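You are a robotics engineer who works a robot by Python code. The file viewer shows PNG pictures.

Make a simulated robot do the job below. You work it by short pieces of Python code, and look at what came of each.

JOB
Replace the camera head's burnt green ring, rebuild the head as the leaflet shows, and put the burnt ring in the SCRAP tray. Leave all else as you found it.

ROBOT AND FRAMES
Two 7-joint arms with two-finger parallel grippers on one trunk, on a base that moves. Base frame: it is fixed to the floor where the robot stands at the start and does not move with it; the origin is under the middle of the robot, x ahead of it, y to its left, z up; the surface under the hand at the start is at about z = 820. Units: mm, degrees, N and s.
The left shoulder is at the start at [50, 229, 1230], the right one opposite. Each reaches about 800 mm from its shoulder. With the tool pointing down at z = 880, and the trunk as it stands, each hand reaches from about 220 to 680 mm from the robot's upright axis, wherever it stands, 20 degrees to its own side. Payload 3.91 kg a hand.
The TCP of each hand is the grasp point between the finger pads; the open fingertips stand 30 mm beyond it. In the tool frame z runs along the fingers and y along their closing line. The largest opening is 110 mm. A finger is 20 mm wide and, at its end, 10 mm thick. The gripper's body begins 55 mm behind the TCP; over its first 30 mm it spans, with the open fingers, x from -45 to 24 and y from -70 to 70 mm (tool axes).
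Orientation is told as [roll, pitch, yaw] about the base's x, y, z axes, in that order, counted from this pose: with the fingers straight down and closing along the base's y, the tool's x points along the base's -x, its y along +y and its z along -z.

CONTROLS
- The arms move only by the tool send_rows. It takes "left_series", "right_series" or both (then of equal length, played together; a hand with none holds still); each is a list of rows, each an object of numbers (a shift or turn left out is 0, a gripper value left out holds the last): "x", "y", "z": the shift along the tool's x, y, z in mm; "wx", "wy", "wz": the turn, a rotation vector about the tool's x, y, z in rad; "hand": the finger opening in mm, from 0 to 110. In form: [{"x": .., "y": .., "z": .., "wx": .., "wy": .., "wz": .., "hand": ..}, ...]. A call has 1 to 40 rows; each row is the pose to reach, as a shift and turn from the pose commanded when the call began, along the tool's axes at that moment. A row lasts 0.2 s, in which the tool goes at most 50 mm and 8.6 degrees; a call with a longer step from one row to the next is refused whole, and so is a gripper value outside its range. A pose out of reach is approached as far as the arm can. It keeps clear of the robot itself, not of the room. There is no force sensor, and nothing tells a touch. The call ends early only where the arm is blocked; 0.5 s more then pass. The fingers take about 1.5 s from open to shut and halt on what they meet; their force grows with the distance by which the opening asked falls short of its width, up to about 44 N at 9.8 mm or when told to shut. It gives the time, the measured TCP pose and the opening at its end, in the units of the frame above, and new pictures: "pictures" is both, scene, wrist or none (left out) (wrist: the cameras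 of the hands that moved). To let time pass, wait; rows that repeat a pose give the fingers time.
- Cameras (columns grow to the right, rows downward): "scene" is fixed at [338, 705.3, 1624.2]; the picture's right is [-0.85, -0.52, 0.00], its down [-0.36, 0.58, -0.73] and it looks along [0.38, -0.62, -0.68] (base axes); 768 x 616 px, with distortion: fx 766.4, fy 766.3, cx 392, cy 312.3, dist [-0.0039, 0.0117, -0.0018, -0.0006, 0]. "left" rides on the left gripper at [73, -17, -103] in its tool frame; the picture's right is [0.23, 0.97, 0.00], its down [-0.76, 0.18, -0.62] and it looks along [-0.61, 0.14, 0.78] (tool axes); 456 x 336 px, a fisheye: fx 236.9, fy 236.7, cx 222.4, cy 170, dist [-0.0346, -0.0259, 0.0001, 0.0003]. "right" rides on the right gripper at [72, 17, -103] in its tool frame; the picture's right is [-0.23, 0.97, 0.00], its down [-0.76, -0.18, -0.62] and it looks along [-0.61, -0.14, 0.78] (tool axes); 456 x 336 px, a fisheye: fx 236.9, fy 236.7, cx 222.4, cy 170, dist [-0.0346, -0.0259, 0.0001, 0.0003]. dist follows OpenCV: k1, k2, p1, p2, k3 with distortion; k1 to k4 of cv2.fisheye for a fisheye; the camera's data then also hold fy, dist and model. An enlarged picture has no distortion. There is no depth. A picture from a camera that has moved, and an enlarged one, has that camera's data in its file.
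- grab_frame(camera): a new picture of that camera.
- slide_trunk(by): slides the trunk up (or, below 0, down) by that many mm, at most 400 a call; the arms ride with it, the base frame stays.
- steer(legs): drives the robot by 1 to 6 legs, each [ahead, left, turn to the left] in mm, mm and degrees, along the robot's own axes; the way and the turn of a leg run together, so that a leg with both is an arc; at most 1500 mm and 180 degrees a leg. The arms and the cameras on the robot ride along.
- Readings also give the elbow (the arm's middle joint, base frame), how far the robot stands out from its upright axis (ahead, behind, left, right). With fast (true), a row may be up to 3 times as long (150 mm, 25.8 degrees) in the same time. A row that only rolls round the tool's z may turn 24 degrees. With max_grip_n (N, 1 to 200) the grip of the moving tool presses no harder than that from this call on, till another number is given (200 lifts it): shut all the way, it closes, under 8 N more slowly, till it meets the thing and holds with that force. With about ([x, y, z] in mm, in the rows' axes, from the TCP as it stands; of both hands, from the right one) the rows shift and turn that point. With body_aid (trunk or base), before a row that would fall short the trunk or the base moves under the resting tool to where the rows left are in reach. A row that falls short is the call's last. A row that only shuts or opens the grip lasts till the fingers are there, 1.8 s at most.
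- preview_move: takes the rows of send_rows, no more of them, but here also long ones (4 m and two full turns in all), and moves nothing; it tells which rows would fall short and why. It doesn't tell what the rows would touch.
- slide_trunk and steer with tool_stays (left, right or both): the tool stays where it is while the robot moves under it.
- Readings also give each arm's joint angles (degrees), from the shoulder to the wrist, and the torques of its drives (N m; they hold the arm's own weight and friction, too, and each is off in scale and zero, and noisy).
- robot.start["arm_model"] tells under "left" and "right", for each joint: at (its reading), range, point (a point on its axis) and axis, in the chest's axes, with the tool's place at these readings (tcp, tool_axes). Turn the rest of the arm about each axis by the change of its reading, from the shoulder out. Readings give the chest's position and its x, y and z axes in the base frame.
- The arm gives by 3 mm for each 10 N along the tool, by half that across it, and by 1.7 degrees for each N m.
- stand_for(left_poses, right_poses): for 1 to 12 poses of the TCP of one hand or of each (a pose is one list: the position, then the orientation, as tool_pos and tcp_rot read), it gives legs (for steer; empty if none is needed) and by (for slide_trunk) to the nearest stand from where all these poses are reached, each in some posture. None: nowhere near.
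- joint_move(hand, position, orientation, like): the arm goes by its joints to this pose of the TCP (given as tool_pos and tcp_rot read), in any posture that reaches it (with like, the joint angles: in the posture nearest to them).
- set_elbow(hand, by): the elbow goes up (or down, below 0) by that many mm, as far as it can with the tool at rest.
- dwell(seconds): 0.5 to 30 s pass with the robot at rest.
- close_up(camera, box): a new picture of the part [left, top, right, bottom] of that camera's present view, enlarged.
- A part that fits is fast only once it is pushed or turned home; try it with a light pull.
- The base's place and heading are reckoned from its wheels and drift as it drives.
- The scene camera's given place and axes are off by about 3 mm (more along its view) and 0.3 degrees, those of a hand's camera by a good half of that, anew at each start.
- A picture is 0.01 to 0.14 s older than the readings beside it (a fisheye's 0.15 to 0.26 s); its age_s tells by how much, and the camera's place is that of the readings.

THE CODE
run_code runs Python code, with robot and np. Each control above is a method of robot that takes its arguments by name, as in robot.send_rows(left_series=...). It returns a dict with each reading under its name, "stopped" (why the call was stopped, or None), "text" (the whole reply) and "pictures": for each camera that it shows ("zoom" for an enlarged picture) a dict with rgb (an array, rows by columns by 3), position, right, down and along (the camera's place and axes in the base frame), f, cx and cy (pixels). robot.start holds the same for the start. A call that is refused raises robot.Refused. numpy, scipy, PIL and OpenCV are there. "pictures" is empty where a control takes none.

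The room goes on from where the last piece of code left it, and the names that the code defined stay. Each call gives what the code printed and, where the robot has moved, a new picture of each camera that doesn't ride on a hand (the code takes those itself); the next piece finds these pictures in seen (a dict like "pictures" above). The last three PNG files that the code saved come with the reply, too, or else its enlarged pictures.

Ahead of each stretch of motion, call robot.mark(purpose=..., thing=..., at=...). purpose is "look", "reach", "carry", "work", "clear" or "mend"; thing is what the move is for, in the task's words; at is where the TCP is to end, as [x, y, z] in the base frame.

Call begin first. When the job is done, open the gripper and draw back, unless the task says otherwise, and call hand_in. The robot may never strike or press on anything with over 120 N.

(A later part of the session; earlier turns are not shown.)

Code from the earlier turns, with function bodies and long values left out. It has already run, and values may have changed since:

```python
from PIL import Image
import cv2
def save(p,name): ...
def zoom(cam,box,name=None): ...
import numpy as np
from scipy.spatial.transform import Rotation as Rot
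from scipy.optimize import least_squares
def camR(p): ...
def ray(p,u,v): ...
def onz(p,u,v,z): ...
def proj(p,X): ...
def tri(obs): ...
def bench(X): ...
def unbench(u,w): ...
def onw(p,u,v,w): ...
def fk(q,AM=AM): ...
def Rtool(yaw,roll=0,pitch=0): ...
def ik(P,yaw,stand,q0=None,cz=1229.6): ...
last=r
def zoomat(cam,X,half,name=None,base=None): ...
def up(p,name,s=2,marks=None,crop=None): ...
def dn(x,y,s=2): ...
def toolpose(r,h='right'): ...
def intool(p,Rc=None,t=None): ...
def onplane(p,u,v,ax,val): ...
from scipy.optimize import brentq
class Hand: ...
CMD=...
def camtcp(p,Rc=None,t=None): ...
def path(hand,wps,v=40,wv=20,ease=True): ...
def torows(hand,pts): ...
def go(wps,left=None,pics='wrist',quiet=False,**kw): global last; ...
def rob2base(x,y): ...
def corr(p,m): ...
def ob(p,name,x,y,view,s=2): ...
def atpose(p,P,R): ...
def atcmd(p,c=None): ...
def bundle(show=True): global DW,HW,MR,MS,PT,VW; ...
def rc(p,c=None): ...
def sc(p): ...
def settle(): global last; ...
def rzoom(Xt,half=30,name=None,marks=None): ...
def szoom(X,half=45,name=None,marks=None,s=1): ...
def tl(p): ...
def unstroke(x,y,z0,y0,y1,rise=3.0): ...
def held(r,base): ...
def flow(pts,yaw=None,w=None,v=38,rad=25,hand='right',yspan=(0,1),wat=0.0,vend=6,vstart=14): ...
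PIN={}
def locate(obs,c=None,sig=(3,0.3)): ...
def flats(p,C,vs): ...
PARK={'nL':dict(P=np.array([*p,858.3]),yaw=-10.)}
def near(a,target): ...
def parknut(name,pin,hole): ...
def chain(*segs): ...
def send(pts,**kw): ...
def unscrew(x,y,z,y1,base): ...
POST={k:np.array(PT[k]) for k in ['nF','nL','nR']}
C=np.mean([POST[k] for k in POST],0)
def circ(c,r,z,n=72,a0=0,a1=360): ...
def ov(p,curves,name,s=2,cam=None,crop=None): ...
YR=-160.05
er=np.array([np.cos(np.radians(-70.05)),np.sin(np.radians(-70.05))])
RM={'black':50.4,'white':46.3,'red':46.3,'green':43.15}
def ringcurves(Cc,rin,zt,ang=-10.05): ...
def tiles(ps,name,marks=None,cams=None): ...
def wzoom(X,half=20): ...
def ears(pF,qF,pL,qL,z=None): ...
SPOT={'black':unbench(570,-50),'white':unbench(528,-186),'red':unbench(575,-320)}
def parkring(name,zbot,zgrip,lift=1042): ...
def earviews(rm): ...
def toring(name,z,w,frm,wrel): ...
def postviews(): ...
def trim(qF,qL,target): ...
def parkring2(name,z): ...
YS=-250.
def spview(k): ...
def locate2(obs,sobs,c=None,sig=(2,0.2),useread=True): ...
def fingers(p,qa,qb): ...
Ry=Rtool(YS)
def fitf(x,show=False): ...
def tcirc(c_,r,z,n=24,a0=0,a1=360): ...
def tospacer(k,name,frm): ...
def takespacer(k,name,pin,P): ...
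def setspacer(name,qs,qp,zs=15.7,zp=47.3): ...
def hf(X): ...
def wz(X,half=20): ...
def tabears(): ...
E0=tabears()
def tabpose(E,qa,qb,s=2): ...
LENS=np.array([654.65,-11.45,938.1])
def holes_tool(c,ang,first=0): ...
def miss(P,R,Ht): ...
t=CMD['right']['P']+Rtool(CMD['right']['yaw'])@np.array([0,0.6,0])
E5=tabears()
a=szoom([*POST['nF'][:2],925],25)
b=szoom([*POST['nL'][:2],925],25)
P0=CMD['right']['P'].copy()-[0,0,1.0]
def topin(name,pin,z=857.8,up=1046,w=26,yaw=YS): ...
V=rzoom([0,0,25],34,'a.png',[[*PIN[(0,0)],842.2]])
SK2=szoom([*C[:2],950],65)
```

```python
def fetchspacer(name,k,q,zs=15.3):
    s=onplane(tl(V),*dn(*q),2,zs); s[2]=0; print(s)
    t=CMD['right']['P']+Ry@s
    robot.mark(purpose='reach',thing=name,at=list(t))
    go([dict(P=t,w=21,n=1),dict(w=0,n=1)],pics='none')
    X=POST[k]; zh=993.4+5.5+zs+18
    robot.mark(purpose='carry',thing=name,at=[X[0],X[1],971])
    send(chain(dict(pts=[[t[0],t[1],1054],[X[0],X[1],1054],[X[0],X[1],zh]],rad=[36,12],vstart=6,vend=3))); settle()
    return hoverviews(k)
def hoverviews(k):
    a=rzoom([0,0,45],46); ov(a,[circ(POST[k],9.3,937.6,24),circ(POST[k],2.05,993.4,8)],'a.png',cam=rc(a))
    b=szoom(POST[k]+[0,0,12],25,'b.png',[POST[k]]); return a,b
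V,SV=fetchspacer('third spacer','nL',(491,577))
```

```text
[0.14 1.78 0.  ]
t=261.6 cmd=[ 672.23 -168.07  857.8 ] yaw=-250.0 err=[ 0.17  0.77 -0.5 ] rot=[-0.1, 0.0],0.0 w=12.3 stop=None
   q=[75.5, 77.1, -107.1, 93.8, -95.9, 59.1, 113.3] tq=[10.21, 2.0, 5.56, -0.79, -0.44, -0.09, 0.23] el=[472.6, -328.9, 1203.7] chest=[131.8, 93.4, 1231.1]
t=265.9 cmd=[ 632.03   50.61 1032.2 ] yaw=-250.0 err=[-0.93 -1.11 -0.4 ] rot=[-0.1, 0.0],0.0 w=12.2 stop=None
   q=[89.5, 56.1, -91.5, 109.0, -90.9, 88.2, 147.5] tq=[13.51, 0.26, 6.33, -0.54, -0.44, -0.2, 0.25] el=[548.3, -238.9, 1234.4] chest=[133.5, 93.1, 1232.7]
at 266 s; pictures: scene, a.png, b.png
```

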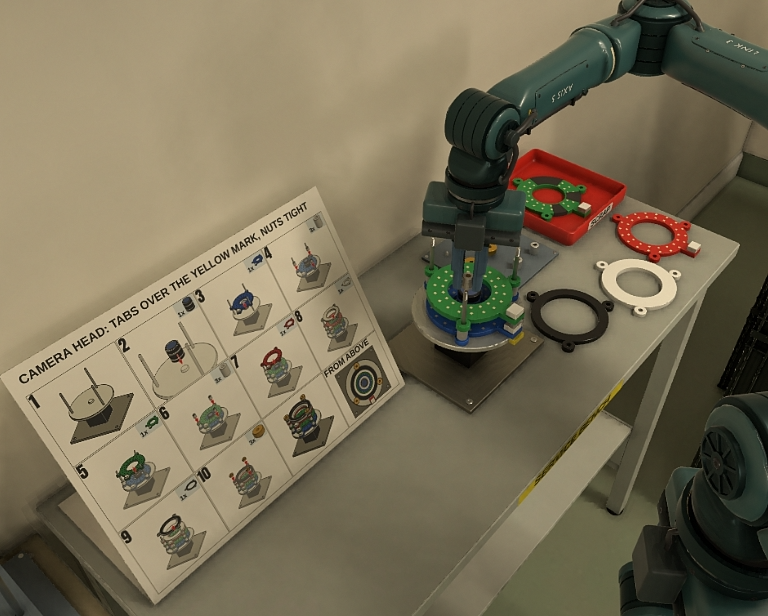

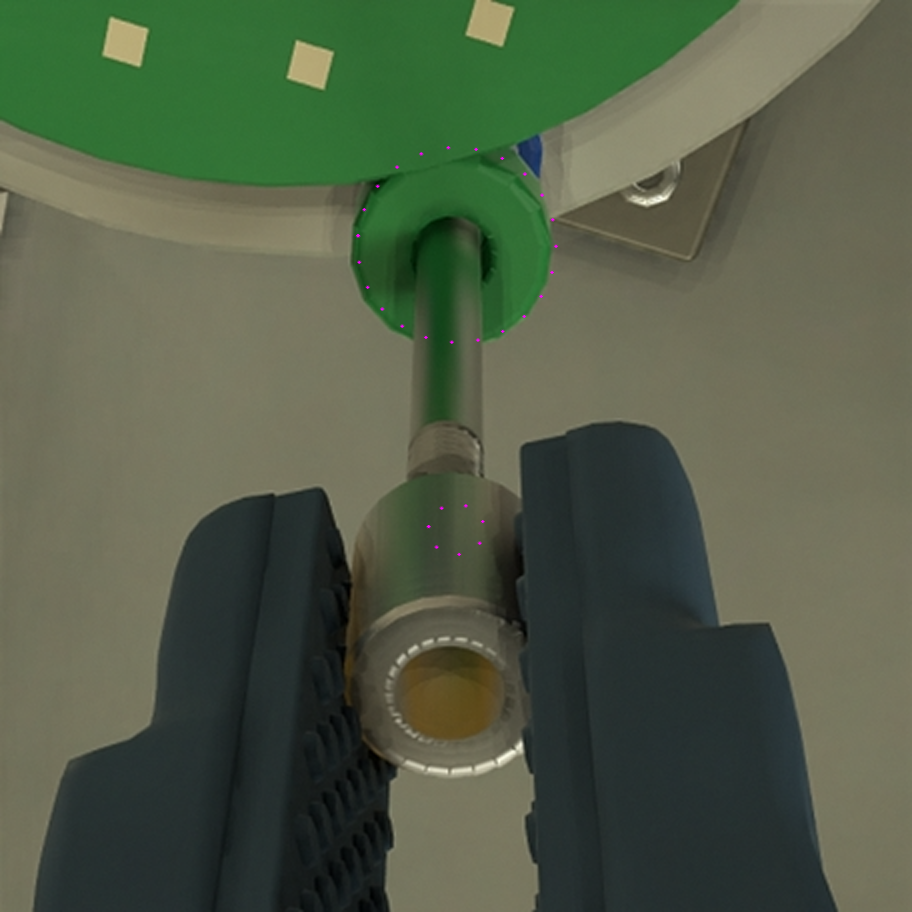

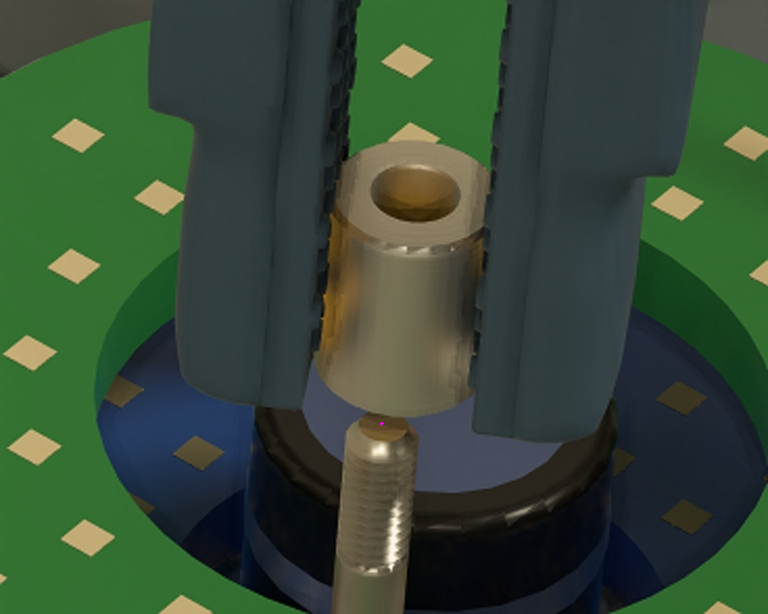

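```python
d_=(sc(SV)['position']-POST['nL'])[:2]; d_/=np.linalg.norm(d_)
ZTH=brentq(lambda z:proj(sc(SV),[*(POST['nL'][:2]+3*d_),z])[0,1]-572,950,995); print(ZTH)
def partmiss(k,qh,qs,qth,fing,zs,hpart,extra=()):
    c=CMD['right']; R0_=Rtool(c['yaw']); w=last['right_width']
    ph=tl(V); ps=sc(SV); cam=c['P']+R0_@ph['position']; dd=(cam-POST[k])[:2]; dd/=np.linalg.norm(dd)
    TH=np.array([*(POST[k][:2]+3*dd),ZTH])
    def f(x,show=False):
        R=Rot.from_rotvec(np.radians(x[3:6])).as_matrix()@R0_; P=c['P']+x[:3]; s=x[6:9]
        hr=lambda X,q,p=ph:np.cross(ray(p,*dn(*q)),X-p['position']); sr=lambda X,q:np.cross(ray(ps,*q),X-ps['position'])
        r=[hr(s,qh)/0.1,x[:3]/2,x[3:6]/0.15,[(s[2]-zs)/0.8]]
        if qs: r+=[sr(P+R@s,qs)/0.15]
        if qth: r+=[hr(R.T@(TH-P),qth)/0.2]
        for p,X,q in extra: r+=[hr(R.T@(np.array(X)-P),q,tl(p))/0.15]
        if fing: r+=[sr(P+R@np.array([-HW,-(w/2+DW),30]),fing[0])/0.4,sr(P+R@np.array([-HW,(w/2+DW),30]),fing[1])/0.4]
        if show: print([round(float(np.linalg.norm(a)),1) for a in r]); return P+R@(s+[0,0,hpart]),s
        return np.concatenate(r)
    s=least_squares(f,np.r_[np.zeros(8),zs]); B,sp=f(s.x,True); m=POST[k]-B
    print('hand',s.x[:3],'part',sp,'post minus part bottom',m); return m,sp
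def dropspacer(name,m):
    t=CMD['right']['P']+[m[0],m[1],0]; zf=t[2]+m[2]-(993.4-937.6)-0.8
    robot.mark(purpose='carry',thing=name,at=[t[0],t[1],zf])
    r=go([dict(P=t-[0,0,1.2],n=1),dict(P=t+[0,0,m[2]-2],n=2),dict(P=t+[0,0,m[2]-7],n=1)],pics='none')
    if r['right_tool_pos'][2]-CMD['right']['P'][2]>3.5: print('CAUGHT'); return False
    send(chain(dict(pts=[[t[0],t[1],zf]],v=16,vstart=9,vend=3))); settle(); return True
m,sp=partmiss('nL',(451,693),(415,193),(446,422),[(302,408),(474,431)],15.3,18)
dropspacer('third spacer',m)
SV2=szoom([*POST['nL'][:2],950],30); ov(SV2,[circ(POST['nL'],7,955.6,24),circ(POST['nL'],7,937.6,12,30,200)],'b.png',cam=sc(SV2),s=1)
```

```text
979.8161300365832
[0.2, 0.6, 0.2, 0.3, 0.3, 0.5, 0.3, 0.7]
hand [-0.81 -0.9  -0.22] part [ 0.73 -0.11 15.09] post minus part bottom [ 0.43  1.54 -5.5 ]
t=267.6 cmd=[ 632.47   52.15 1019.7 ] yaw=-250.0 err=[-0.87 -0.35  0.4 ] rot=[-0.1, 0.0],0.0 w=12.2 stop=None
   q=[88.2, 55.7, -92.0, 108.8, -92.1, 86.9, 147.7] tq=[13.23, 0.34, 6.27, -0.27, -0.41, -0.22, 0.24] el=[547.5, -240.6, 1227.9] chest=[133.5, 93.0, 1232.7]
t=269.0 cmd=[632.47  52.15 970.1 ] yaw=-250.0 err=[-0.67  0.05  2.  ] rot=[-0.1, 0.0],0.1 w=12.2 stop=None
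   q=[82.7, 55.0, -94.2, 107.4, -97.1, 81.5, 147.6] tq=[13.08, 0.9, 5.94, 0.26, -0.39, -0.17, 0.32] el=[548.5, -236.1, 1207.3] chest=[133.4, 93.1, 1232.8]
at 270 s; pictures: scene, b.png
```

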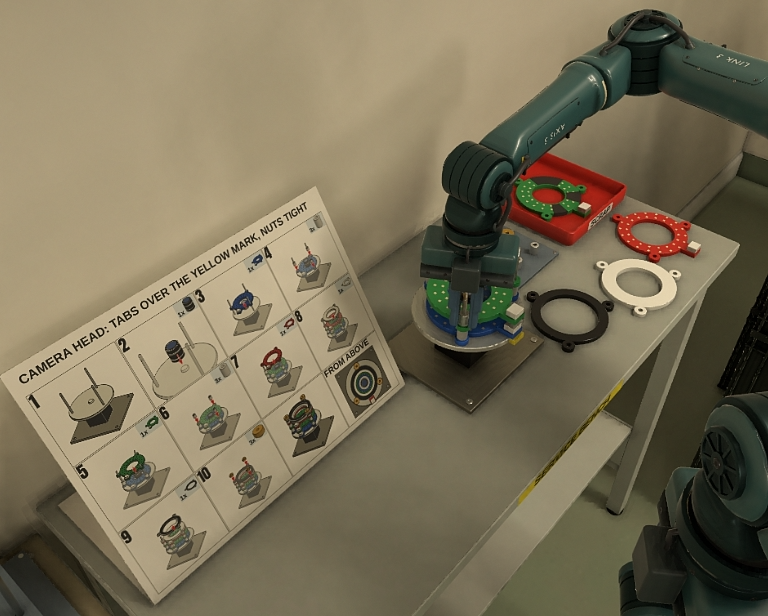

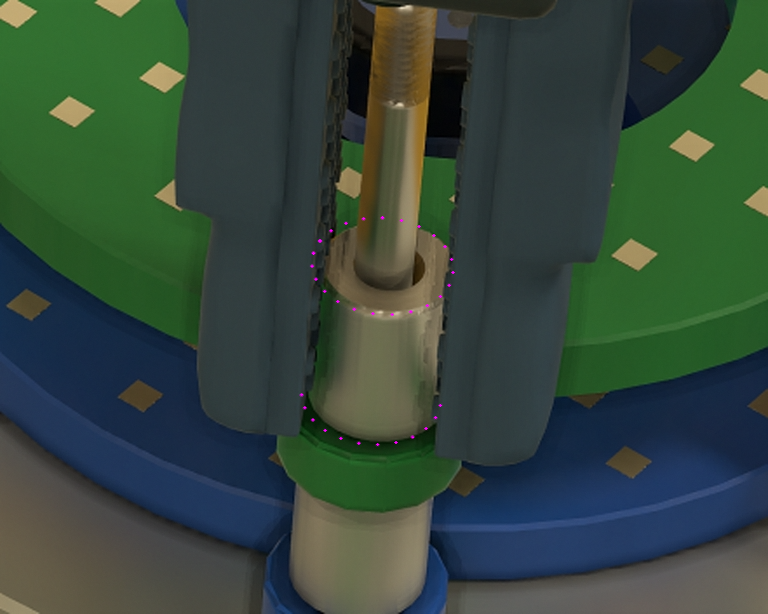

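```python
robot.mark(purpose='clear',thing='third spacer',at=list(CMD['right']['P']))
go([dict(w=26,n=1)],pics='none',quiet=True)
topin('second spacer',(0,1))
V=rzoom([0,0,25],34,'a.png',[[*PIN[(0,1)],842.2]])
```

```text
t=275.0 cmd=[ 664.57 -216.45  857.8 ] yaw=-250.0 err=[2.03 0.05 0.3 ] rot=[-0.1, 0.0],0.1 w=26.1 stop=None
   q=[70.3, 82.4, -103.4, 92.2, -94.4, 57.1, 106.0] tq=[9.04, 3.95, 5.58, -0.3, -0.46, -0.13, 0.33] el=[450.3, -349.0, 1211.7] chest=[132.0, 94.1, 1236.0]
at 275 s; pictures: scene, a.png
```

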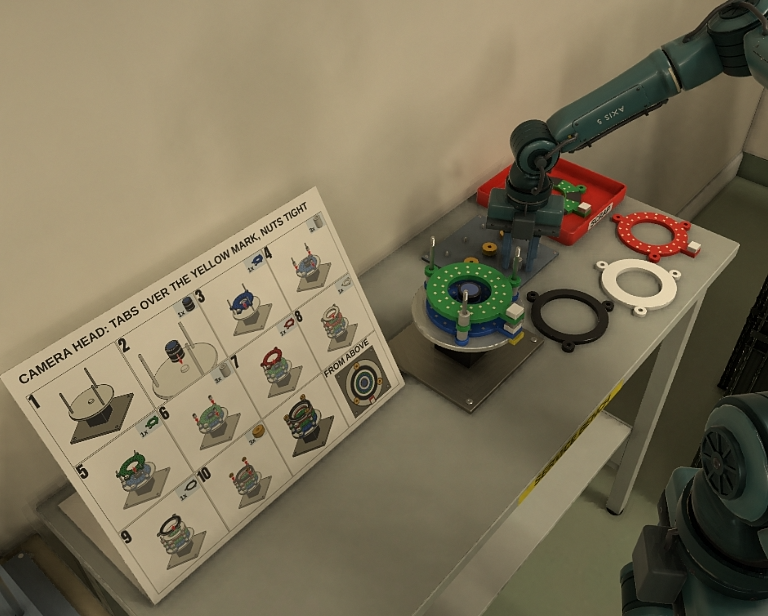

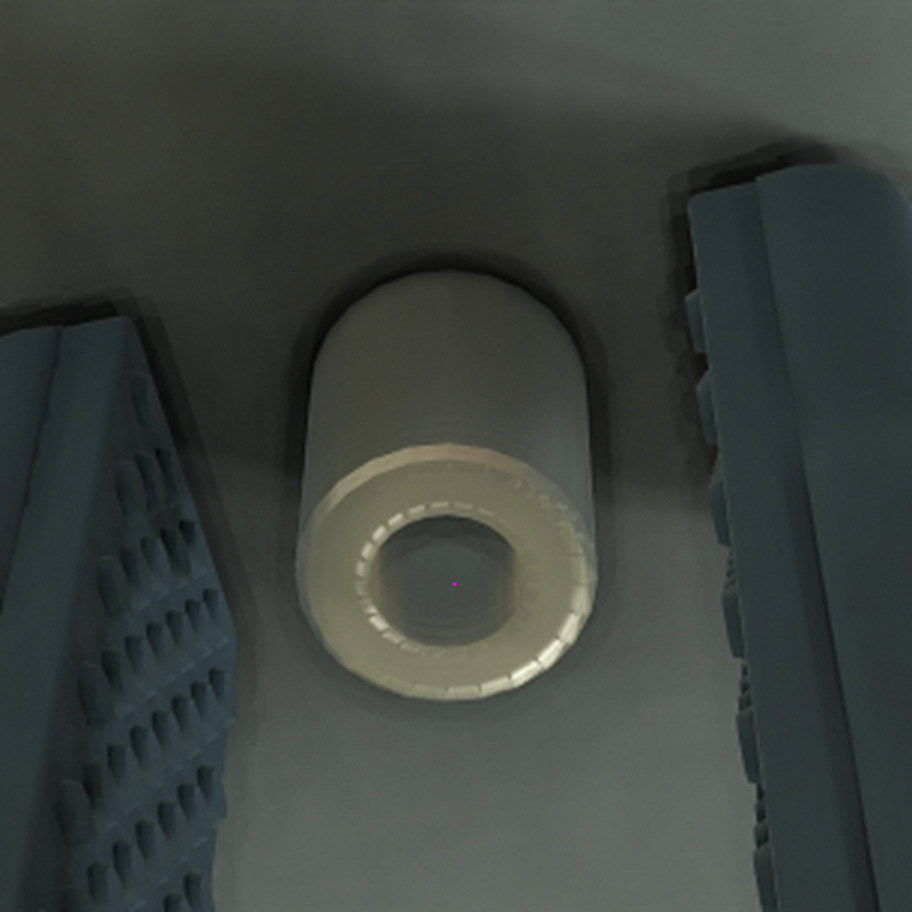

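```python
V,SV=fetchspacer('second spacer','nF',(446,582),zs=15.6)
```

```text
[ 0.17 -0.35  0.  ]
t=276.4 cmd=[ 664.95 -216.49  857.8 ] yaw=-250.0 err=[ 0.85 -0.41 -0.3 ] rot=[-0.1, 0.0],0.1 w=12.0 stop=None
   q=[70.3, 82.4, -103.3, 92.1, -94.3, 57.2, 105.8] tq=[8.91, 4.08, 5.41, -0.43, -0.4, -0.17, 0.31] el=[451.9, -346.6, 1212.8] chest=[131.9, 94.0, 1236.0]
t=280.5 cmd=[ 719.52  -22.95 1032.5 ] yaw=-250.0 err=[ 0.68 -1.55  1.2 ] rot=[-0.1, 0.0],0.0 w=12.0 stop=None
   q=[89.5, 60.9, -91.0, 92.1, -90.3, 88.5, 125.8] tq=[14.09, -0.51, 6.45, -0.8, -0.41, -0.22, 0.25] el=[532.5, -262.8, 1230.8] chest=[132.4, 93.1, 1233.9]
at 281 s; pictures: scene, a.png, b.png
```

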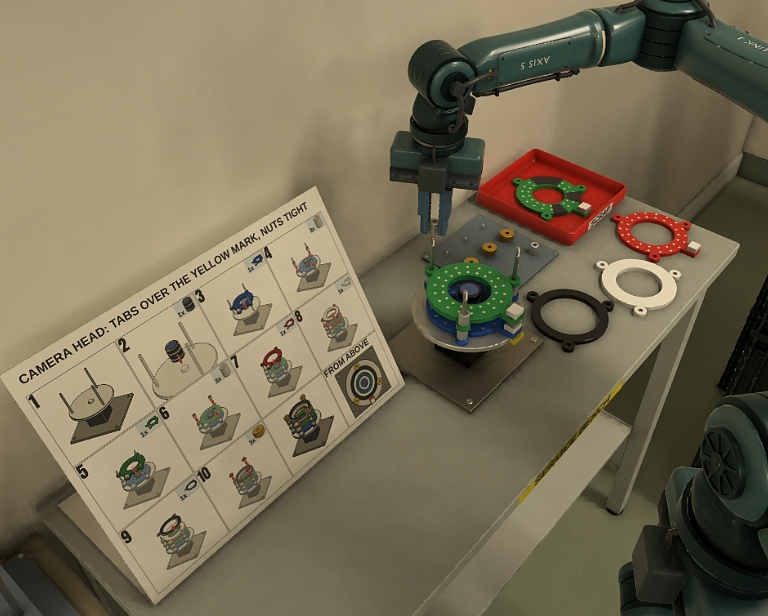

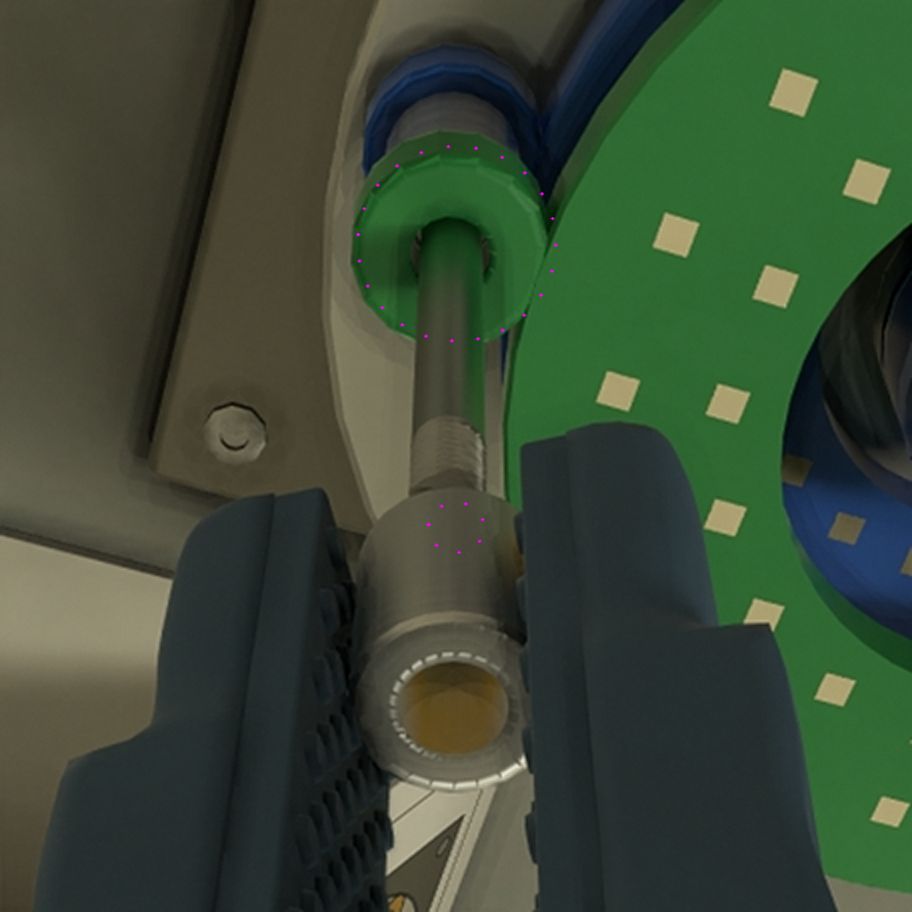

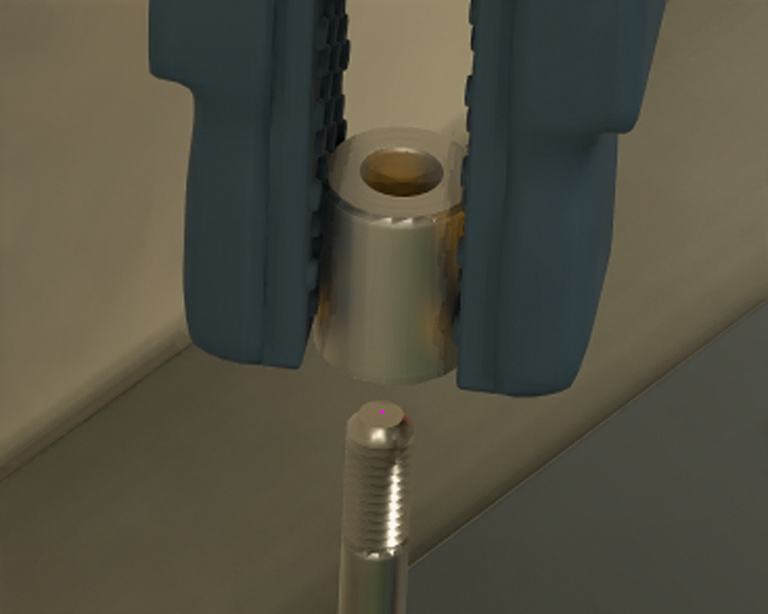

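```python
m,sp=partmiss('nF',(455,708),(402,172),(449,417),[(299,367),(458,388)],15.6,18)
ok=dropspacer('second spacer',m)
SV2=szoom([*POST['nF'][:2],950],30); ov(SV2,[circ(POST['nF'],7,955.6,24),circ(POST['nF'],7,937.6,12,30,200)],'b.png',cam=sc(SV2),s=1)
```

```text
[0.1, 0.9, 0.1, 0.8, 0.2, 0.0, 1.0, 0.7]
hand [-0.42 -1.2   1.15] part [-0.37 -0.11 14.98] post minus part bottom [ 0.45  0.81 -7.44]
t=282.2 cmd=[ 719.97  -22.14 1018.06] yaw=-250.0 err=[ 0.03 -0.36  1.54] rot=[-0.1, 0.0],0.1 w=12.0 stop=None
   q=[87.8, 60.6, -91.4, 91.9, -91.2, 86.6, 125.9] tq=[13.86, 0.34, 6.5, -0.42, -0.4, -0.21, 0.29] el=[536.4, -261.9, 1224.8] chest=[132.4, 93.0, 1233.9]
t=283.7 cmd=[719.97 -22.14 968.46] yaw=-250.0 err=[ 0.63 -0.66  2.44] rot=[-0.2, 0.0],0.1 w=12.0 stop=None
   q=[82.6, 59.7, -92.8, 90.4, -93.8, 80.6, 125.7] tq=[12.55, 0.9, 5.6, -0.08, -0.17, -0.1, 0.26] el=[535.8, -257.5, 1211.6] chest=[132.0, 93.1, 1233.9]
at 284 s; pictures: scene, b.png
```

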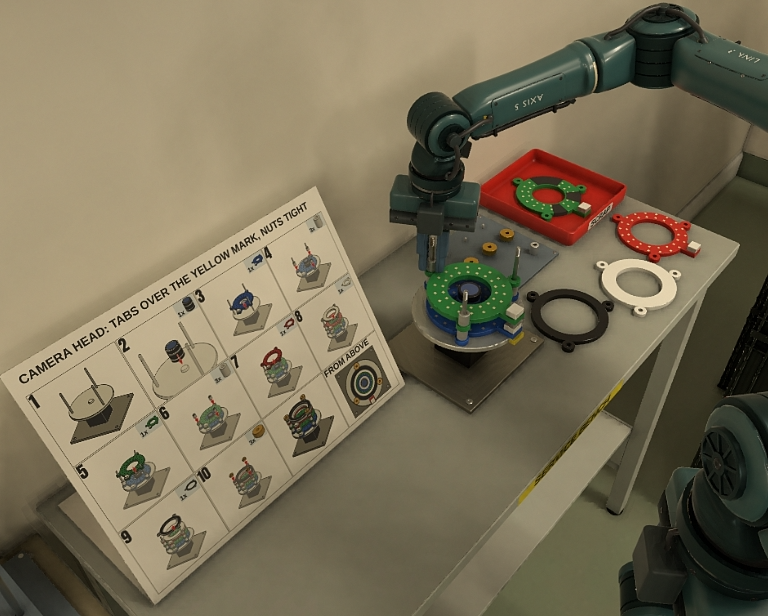

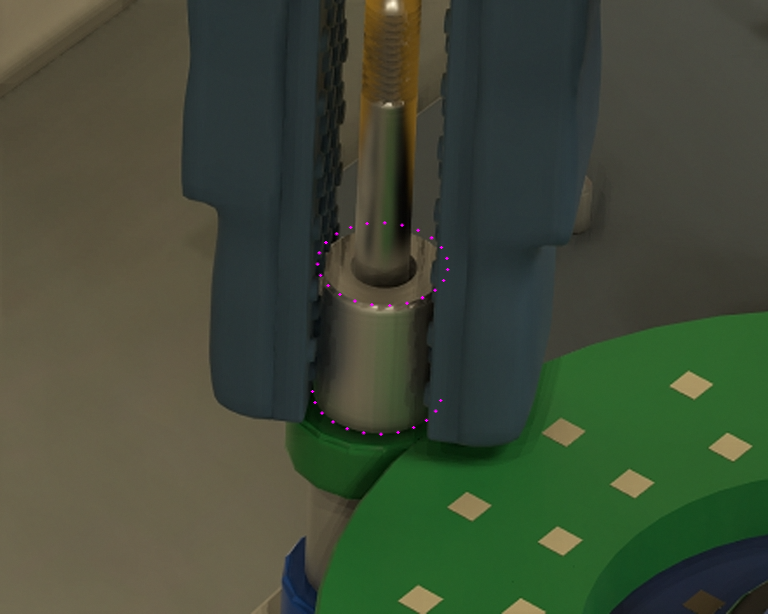

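```python
robot.mark(purpose='clear',thing='second spacer',at=list(CMD['right']['P']))
go([dict(P=CMD['right']['P']+[0,0,1.2],w=26,n=1),dict(n=1)],pics='none',quiet=True)
topin('first spacer',(0,2))
V=rzoom([0,0,25],34,'a.png',[[*PIN[(0,2)],842.2]])
```

```text
t=289.3 cmd=[ 655.3  -265.48  857.8 ] yaw=-250.0 err=[ 0.8  -1.72  1.1 ] rot=[-0.2, -0.1],0.1 w=26.0 stop=None
   q=[68.7, 87.6, -103.1, 90.1, -91.0, 55.4, 97.4] tq=[8.04, 4.17, 5.29, -0.85, -0.43, -0.16, 0.33] el=[429.7, -360.7, 1220.1] chest=[131.9, 92.6, 1234.9]
at 290 s; pictures: scene, a.png
```

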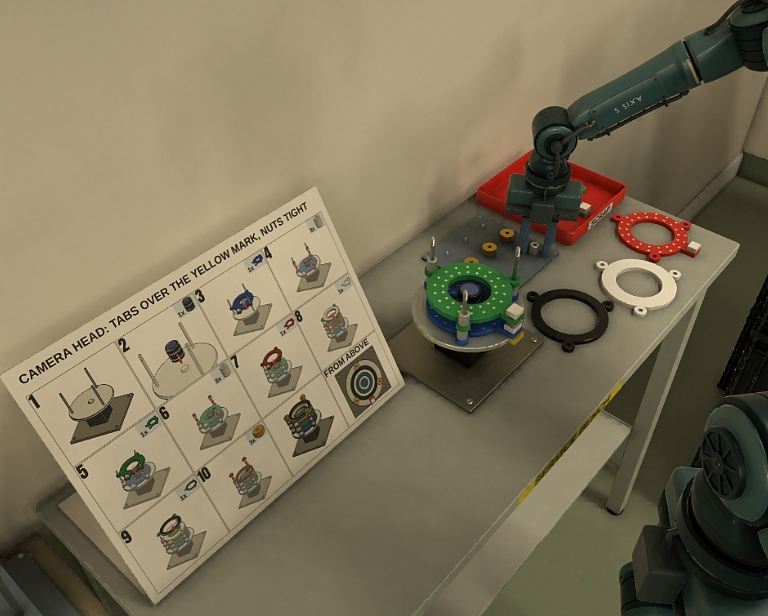

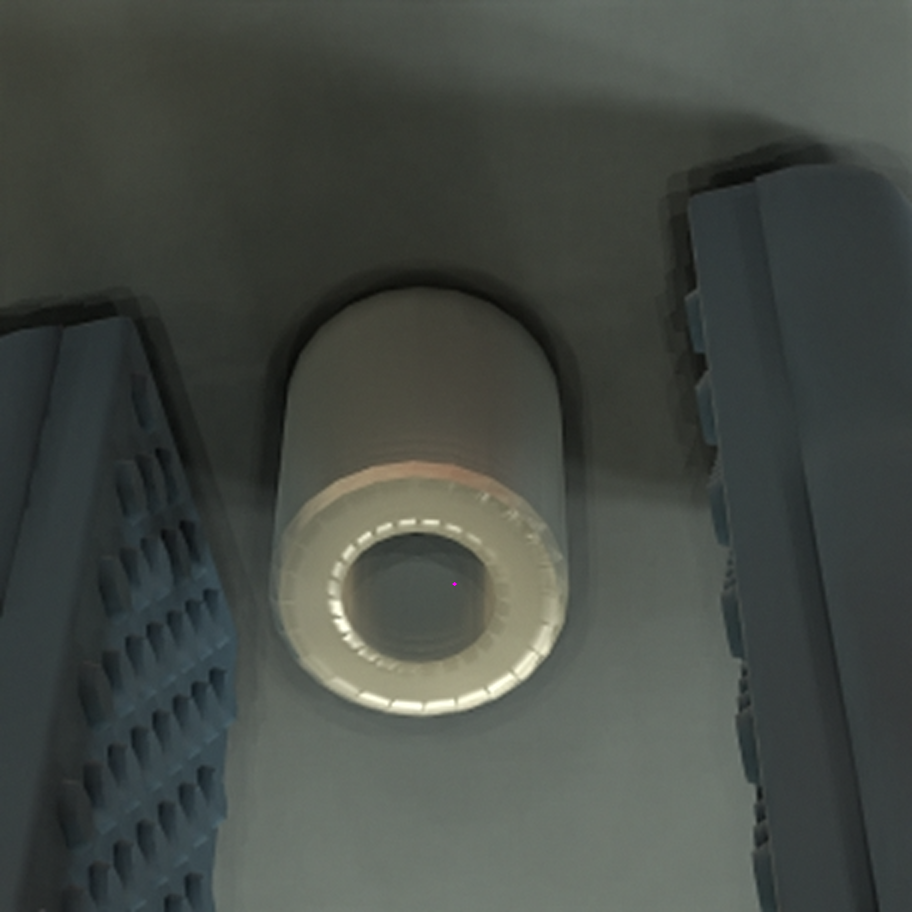

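```python
V,SV=fetchspacer('first spacer','nR',(419,598),zs=15.8)
```

```text
[-0.52 -1.8   0.  ]
t=290.4 cmd=[ 656.82 -264.37  857.8 ] yaw=-250.0 err=[ 0.88 -0.63  1.  ] rot=[-0.1, -0.1],0.0 w=11.9 stop=None
   q=[68.7, 87.3, -103.0, 89.8, -90.9, 55.5, 97.4] tq=[8.74, 3.58, 5.86, -0.99, -0.45, -0.37, 0.28] el=[429.1, -360.7, 1218.0] chest=[131.9, 92.6, 1234.9]
t=294.7 cmd=[ 612.11  -61.94 1032.7 ] yaw=-250.0 err=[ 0.59 -1.66  2.5 ] rot=[-0.1, -0.1],0.0 w=11.8 stop=None
   q=[80.2, 77.9, -81.7, 119.8, -92.4, 89.7, 136.3] tq=[10.18, 0.9, 5.99, -0.34, -0.41, -0.16, 0.29] el=[472.1, -331.1, 1225.9] chest=[132.4, 92.6, 1236.6]
at 295 s; pictures: scene, a.png, b.png
```

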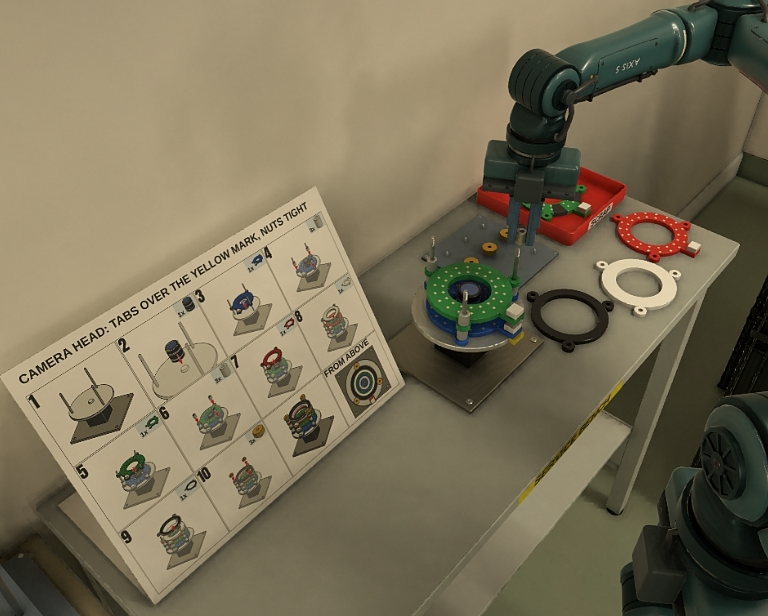

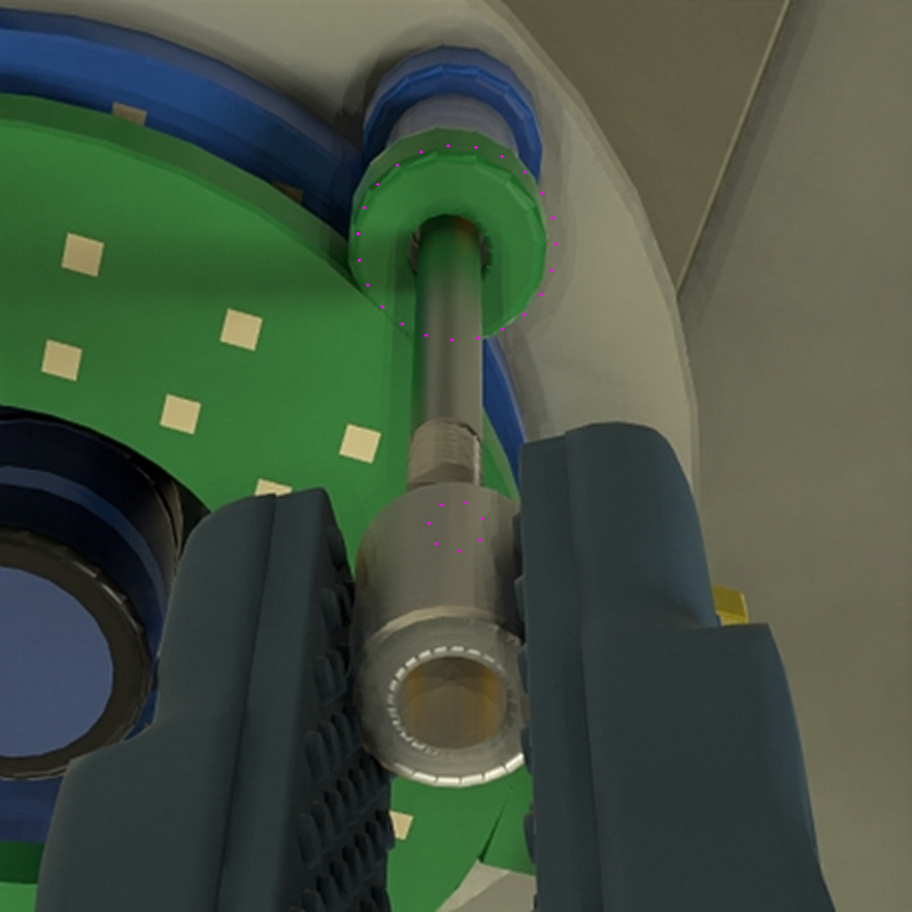

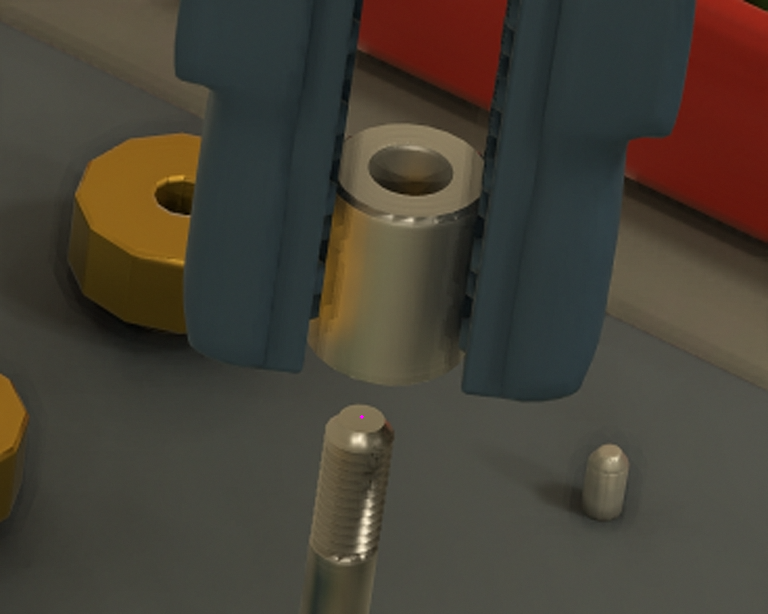

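```python
m,sp=partmiss('nR',(453,702),(411,170),(446,420),[(303,372),(463,392)],15.6,18)
ok=dropspacer('first spacer',m)
SV2=szoom([*POST['nR'][:2],950],30); ov(SV2,[circ(POST['nR'],7,955.6,24),circ(POST['nR'],7,937.6,12,30,200)],'b.png',cam=sc(SV2),s=1)
SRD=szoom([*SPOT['red'],830],70,'c.png')
```

```text
[0.3, 1.1, 0.3, 0.8, 0.4, 0.6, 0.5, 0.8]
hand [-0.76 -1.62  1.17] part [ 0.12 -0.11 14.94] post minus part bottom [ 0.59  1.69 -7.59]
t=296.4 cmd=[ 612.69  -60.25 1018.11] yaw=-250.0 err=[ 0.11 -2.25 -0.01] rot=[-0.1, -0.1],0.1 w=11.8 stop=None
   q=[78.3, 77.3, -82.6, 119.4, -94.2, 87.5, 136.5] tq=[9.93, 1.79, 5.84, 0.0, -0.47, -0.25, 0.32] el=[477.6, -330.0, 1222.8] chest=[132.3, 92.6, 1236.6]
t=297.9 cmd=[612.69 -60.25 968.51] yaw=-250.0 err=[ 0.71 -1.05  0.59] rot=[-0.1, -0.1],0.0 w=11.8 stop=None
   q=[72.5, 76.2, -85.6, 117.6, -99.6, 80.5, 136.5] tq=[10.12, 2.01, 5.58, 0.09, -0.45, -0.1, 0.29] el=[477.0, -327.3, 1208.6] chest=[132.2, 92.6, 1236.6]
at 298 s; pictures: scene, b.png, c.png
```

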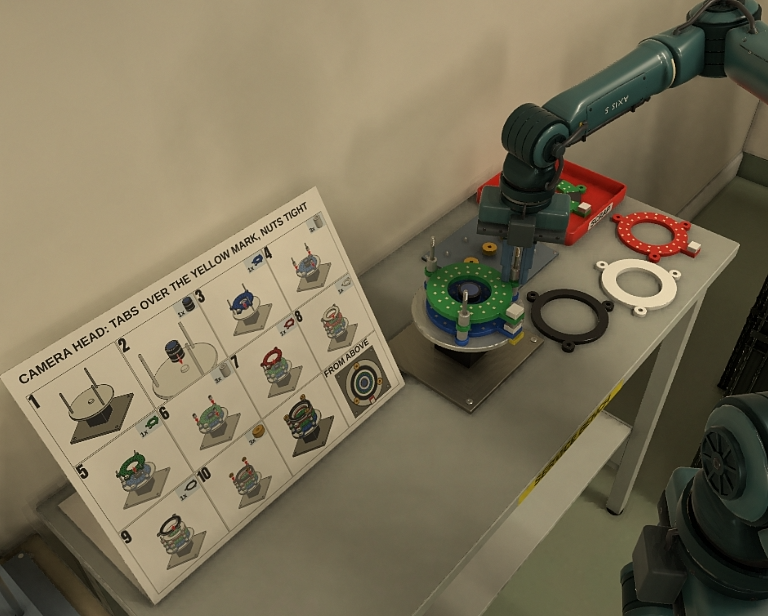

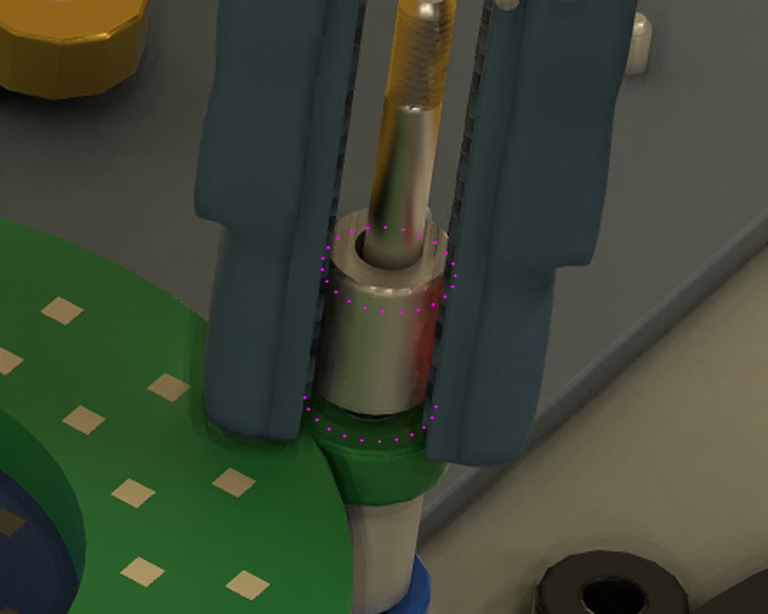

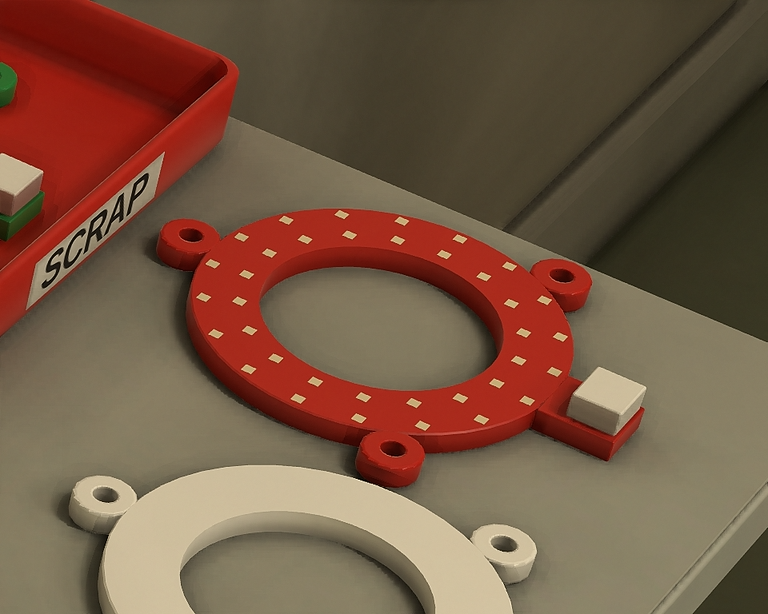

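```python
robot.mark(purpose='clear',thing='first spacer',at=list(CMD['right']['P']))
go([dict(w=26,n=1)],pics='none',quiet=True)
def toparked(name,w,z=852.0,rad=90):
    P0=CMD['right']['P'].copy(); p=PARK[name]['P'][:2]
    pts=chain(dict(pts=[[P0[0],P0[1],1026]],vstart=8,vend=30,v=30),dict(pts=[[P0[0],P0[1],1044],[*p,1030],[*p,z]],yaw=YR,w=w,wat=0.2,rad=[16,rad],vstart=25,vend=4,yspan=(0,0.75)))
    robot.mark(purpose='reach',thing=name+' ring',at=[*p,z])
    send(pts); settle()
    a,b=earviews(RM[name]); up(a,'a.png'); up(b,'b.png'); return a,b
KF2,KL2=toparked('red',40)
SK2=szoom([*C[:2],950],65); ov(SK2,[circ(POST[k],7,955.6,16) for k in POST],'c.png',cam=sc(SK2),s=1)
```

```text
t=304.2 cmd=[ 521.39 -464.72  852.  ] yaw=-160.1 err=[ 0.81 -0.08  2.  ] rot=[-0.1, 0.1],0.1 w=39.9 stop=None
   q=[92.6, 115.6, -127.8, 82.3, -85.8, 54.7, -29.8] tq=[1.37, -1.22, 5.34, -1.01, -0.42, -0.21, 0.32] el=[287.1, -404.2, 1212.4] chest=[132.6, 92.6, 1232.1]
at 305 s; pictures: scene, a.png, b.png, c.png
```

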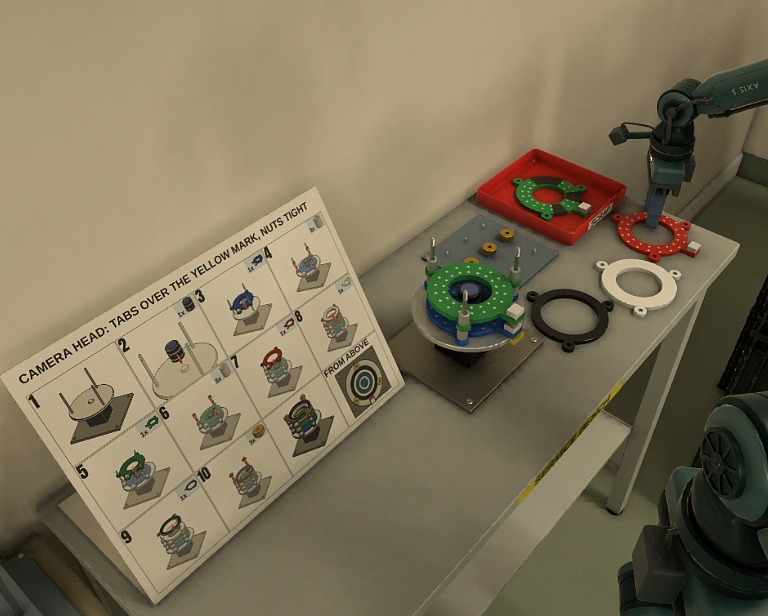

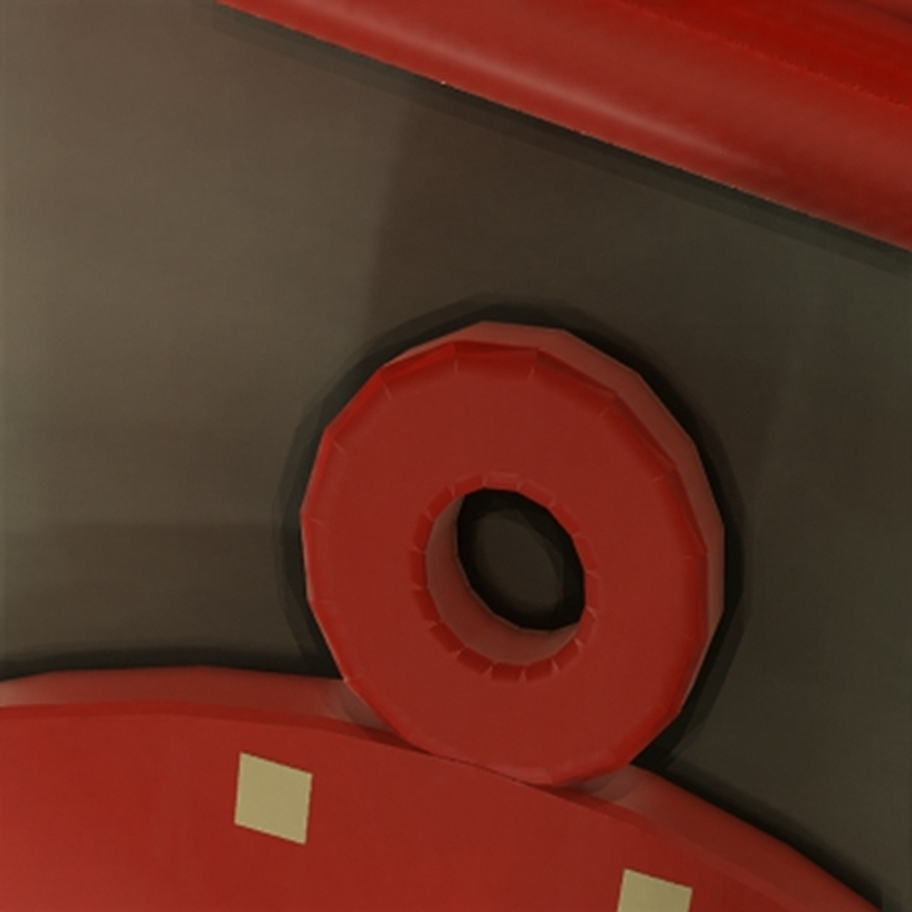

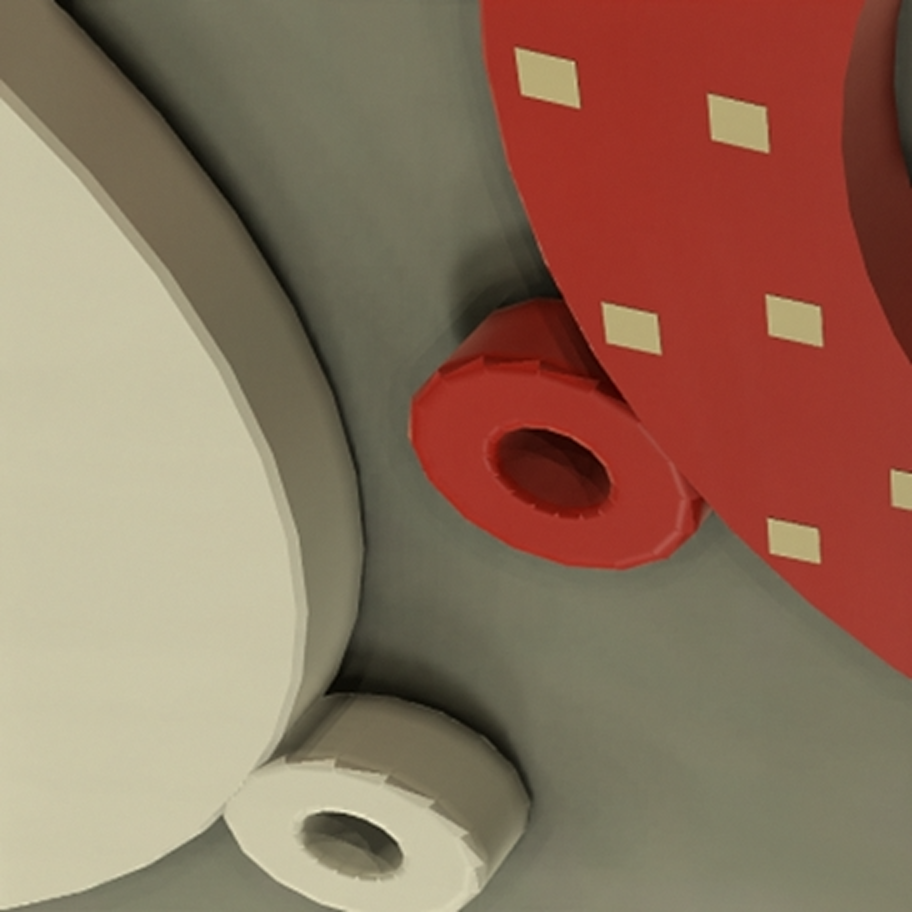

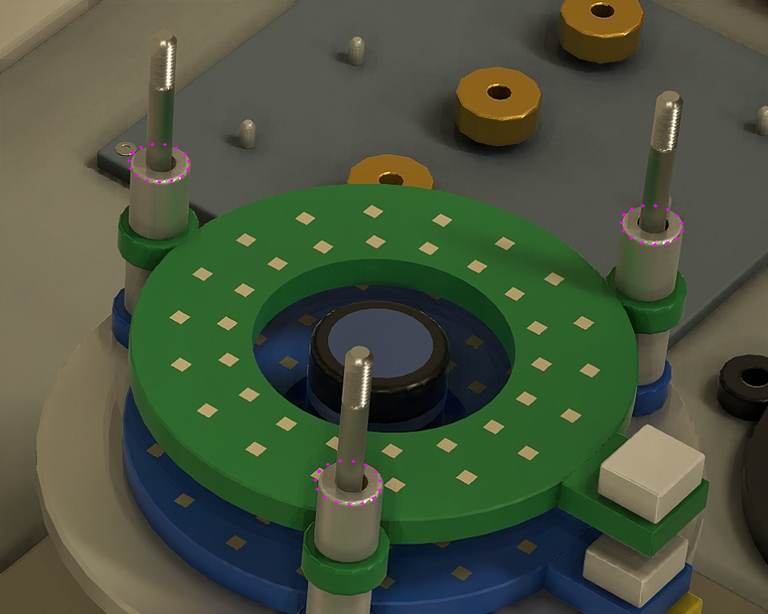

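```python
def fetchring(name,qF,qL,ztop=23.8,rad=110):
    c_,ang=ears(KF2,qF,KL2,qL); a=np.radians(ang)
    d=c_+RM[name]*np.array([-np.sin(a),np.cos(a),0])-[0,0,ztop]
    t=CMD['right']['P']+Rtool(CMD['right']['yaw'])@d; print(d,t)
    robot.mark(purpose='reach',thing=name+' ring',at=list(t))
    go([dict(P=t,yaw=CMD['right']['yaw']-ang,w={'black':24}.get(name,32),n=1),dict(w=0,n=1)],pics='none')
    g=C[:2]+RM[name]*er; zh=993.4+3.2+ztop+8
    robot.mark(purpose='carry',thing=name+' ring',at=[*g,zh])
    pts=chain(dict(pts=[[t[0],t[1],880]],vstart=5,vend=18),dict(pts=[[t[0],t[1],1052],[*g,1052],[*g,zh]],yaw=YR,rad=[rad,12],vstart=24,vend=3))
    send(pts); settle()
    return ringhover(name)
def ringhover(name):
    a,b=earviews(RM[name]); lz=wzoom(LENS,24)
    sf=szoom(POST['nF']+[0,0,5],22); sl=szoom(POST['nL']+[0,0,5],22); sr=szoom(POST['nR']+[0,0,5],22)
    up(a,'a.png'); 
    im=np.hstack([cv2.resize(b['rgb'],None,fx=2,fy=2,interpolation=cv2.INTER_CUBIC),cv2.resize(lz['rgb'],None,fx=2,fy=2,interpolation=cv2.INTER_CUBIC)])
    for m_ in proj(rc(lz),np.r_[circ(LENS,12,938.1,24),[LENS]]): cv2.circle(im,(int(912+m_[0]*2+.5),int(m_[1]*2+.5)),1,(255,0,255),-1)
    Image.fromarray(im).save('b.png'); print('lens expected',proj(rc(lz),LENS)*2+.5)
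    Image.fromarray(np.hstack([s['rgb'][100:500,184:584] for s in (sf,sl,sr)])).save('c.png')
    return a,b,lz,sf,sl,sr
HV=fetchring('red',(505,577),(548,472))
```

```text
ears [ 56.07 -14.42  25.34] [  -1.63 -113.11   25.34] z by size 25.34
centre [ -1.26 -47.11  25.34] turn -0.31
[-1.01 -0.81  1.54] [ 520.16 -464.3   850.46]
t=305.3 cmd=[ 520.16 -464.3   850.46] yaw=-159.7 err=[ 1.74 -0.8   1.64] rot=[0.0, 0.1],-0.2 w=21.8 stop=None
   q=[92.5, 115.7, -127.9, 82.5, -85.9, 54.4, -29.7] tq=[1.31, -0.65, 5.23, -1.05, -0.35, -0.19, 0.28] el=[282.4, -402.3, 1213.2] chest=[132.6, 92.6, 1232.1]
t=310.6 cmd=[ 670.35  -54.95 1028.4 ] yaw=-160.1 err=[ 1.45 -1.45  0.3 ] rot=[0.0, 0.1],0.1 w=21.6 stop=None
   q=[81.0, 70.7, -81.8, 105.7, -93.1, 90.5, 39.4] tq=[12.3, 1.54, 6.84, -0.38, -0.39, -0.27, 0.27] el=[500.0, -304.9, 1218.6] chest=[133.0, 93.2, 1234.8]
lens expected [[482.07 483.73]]
at 311 s; pictures: scene, a.png, b.png, c.png
```

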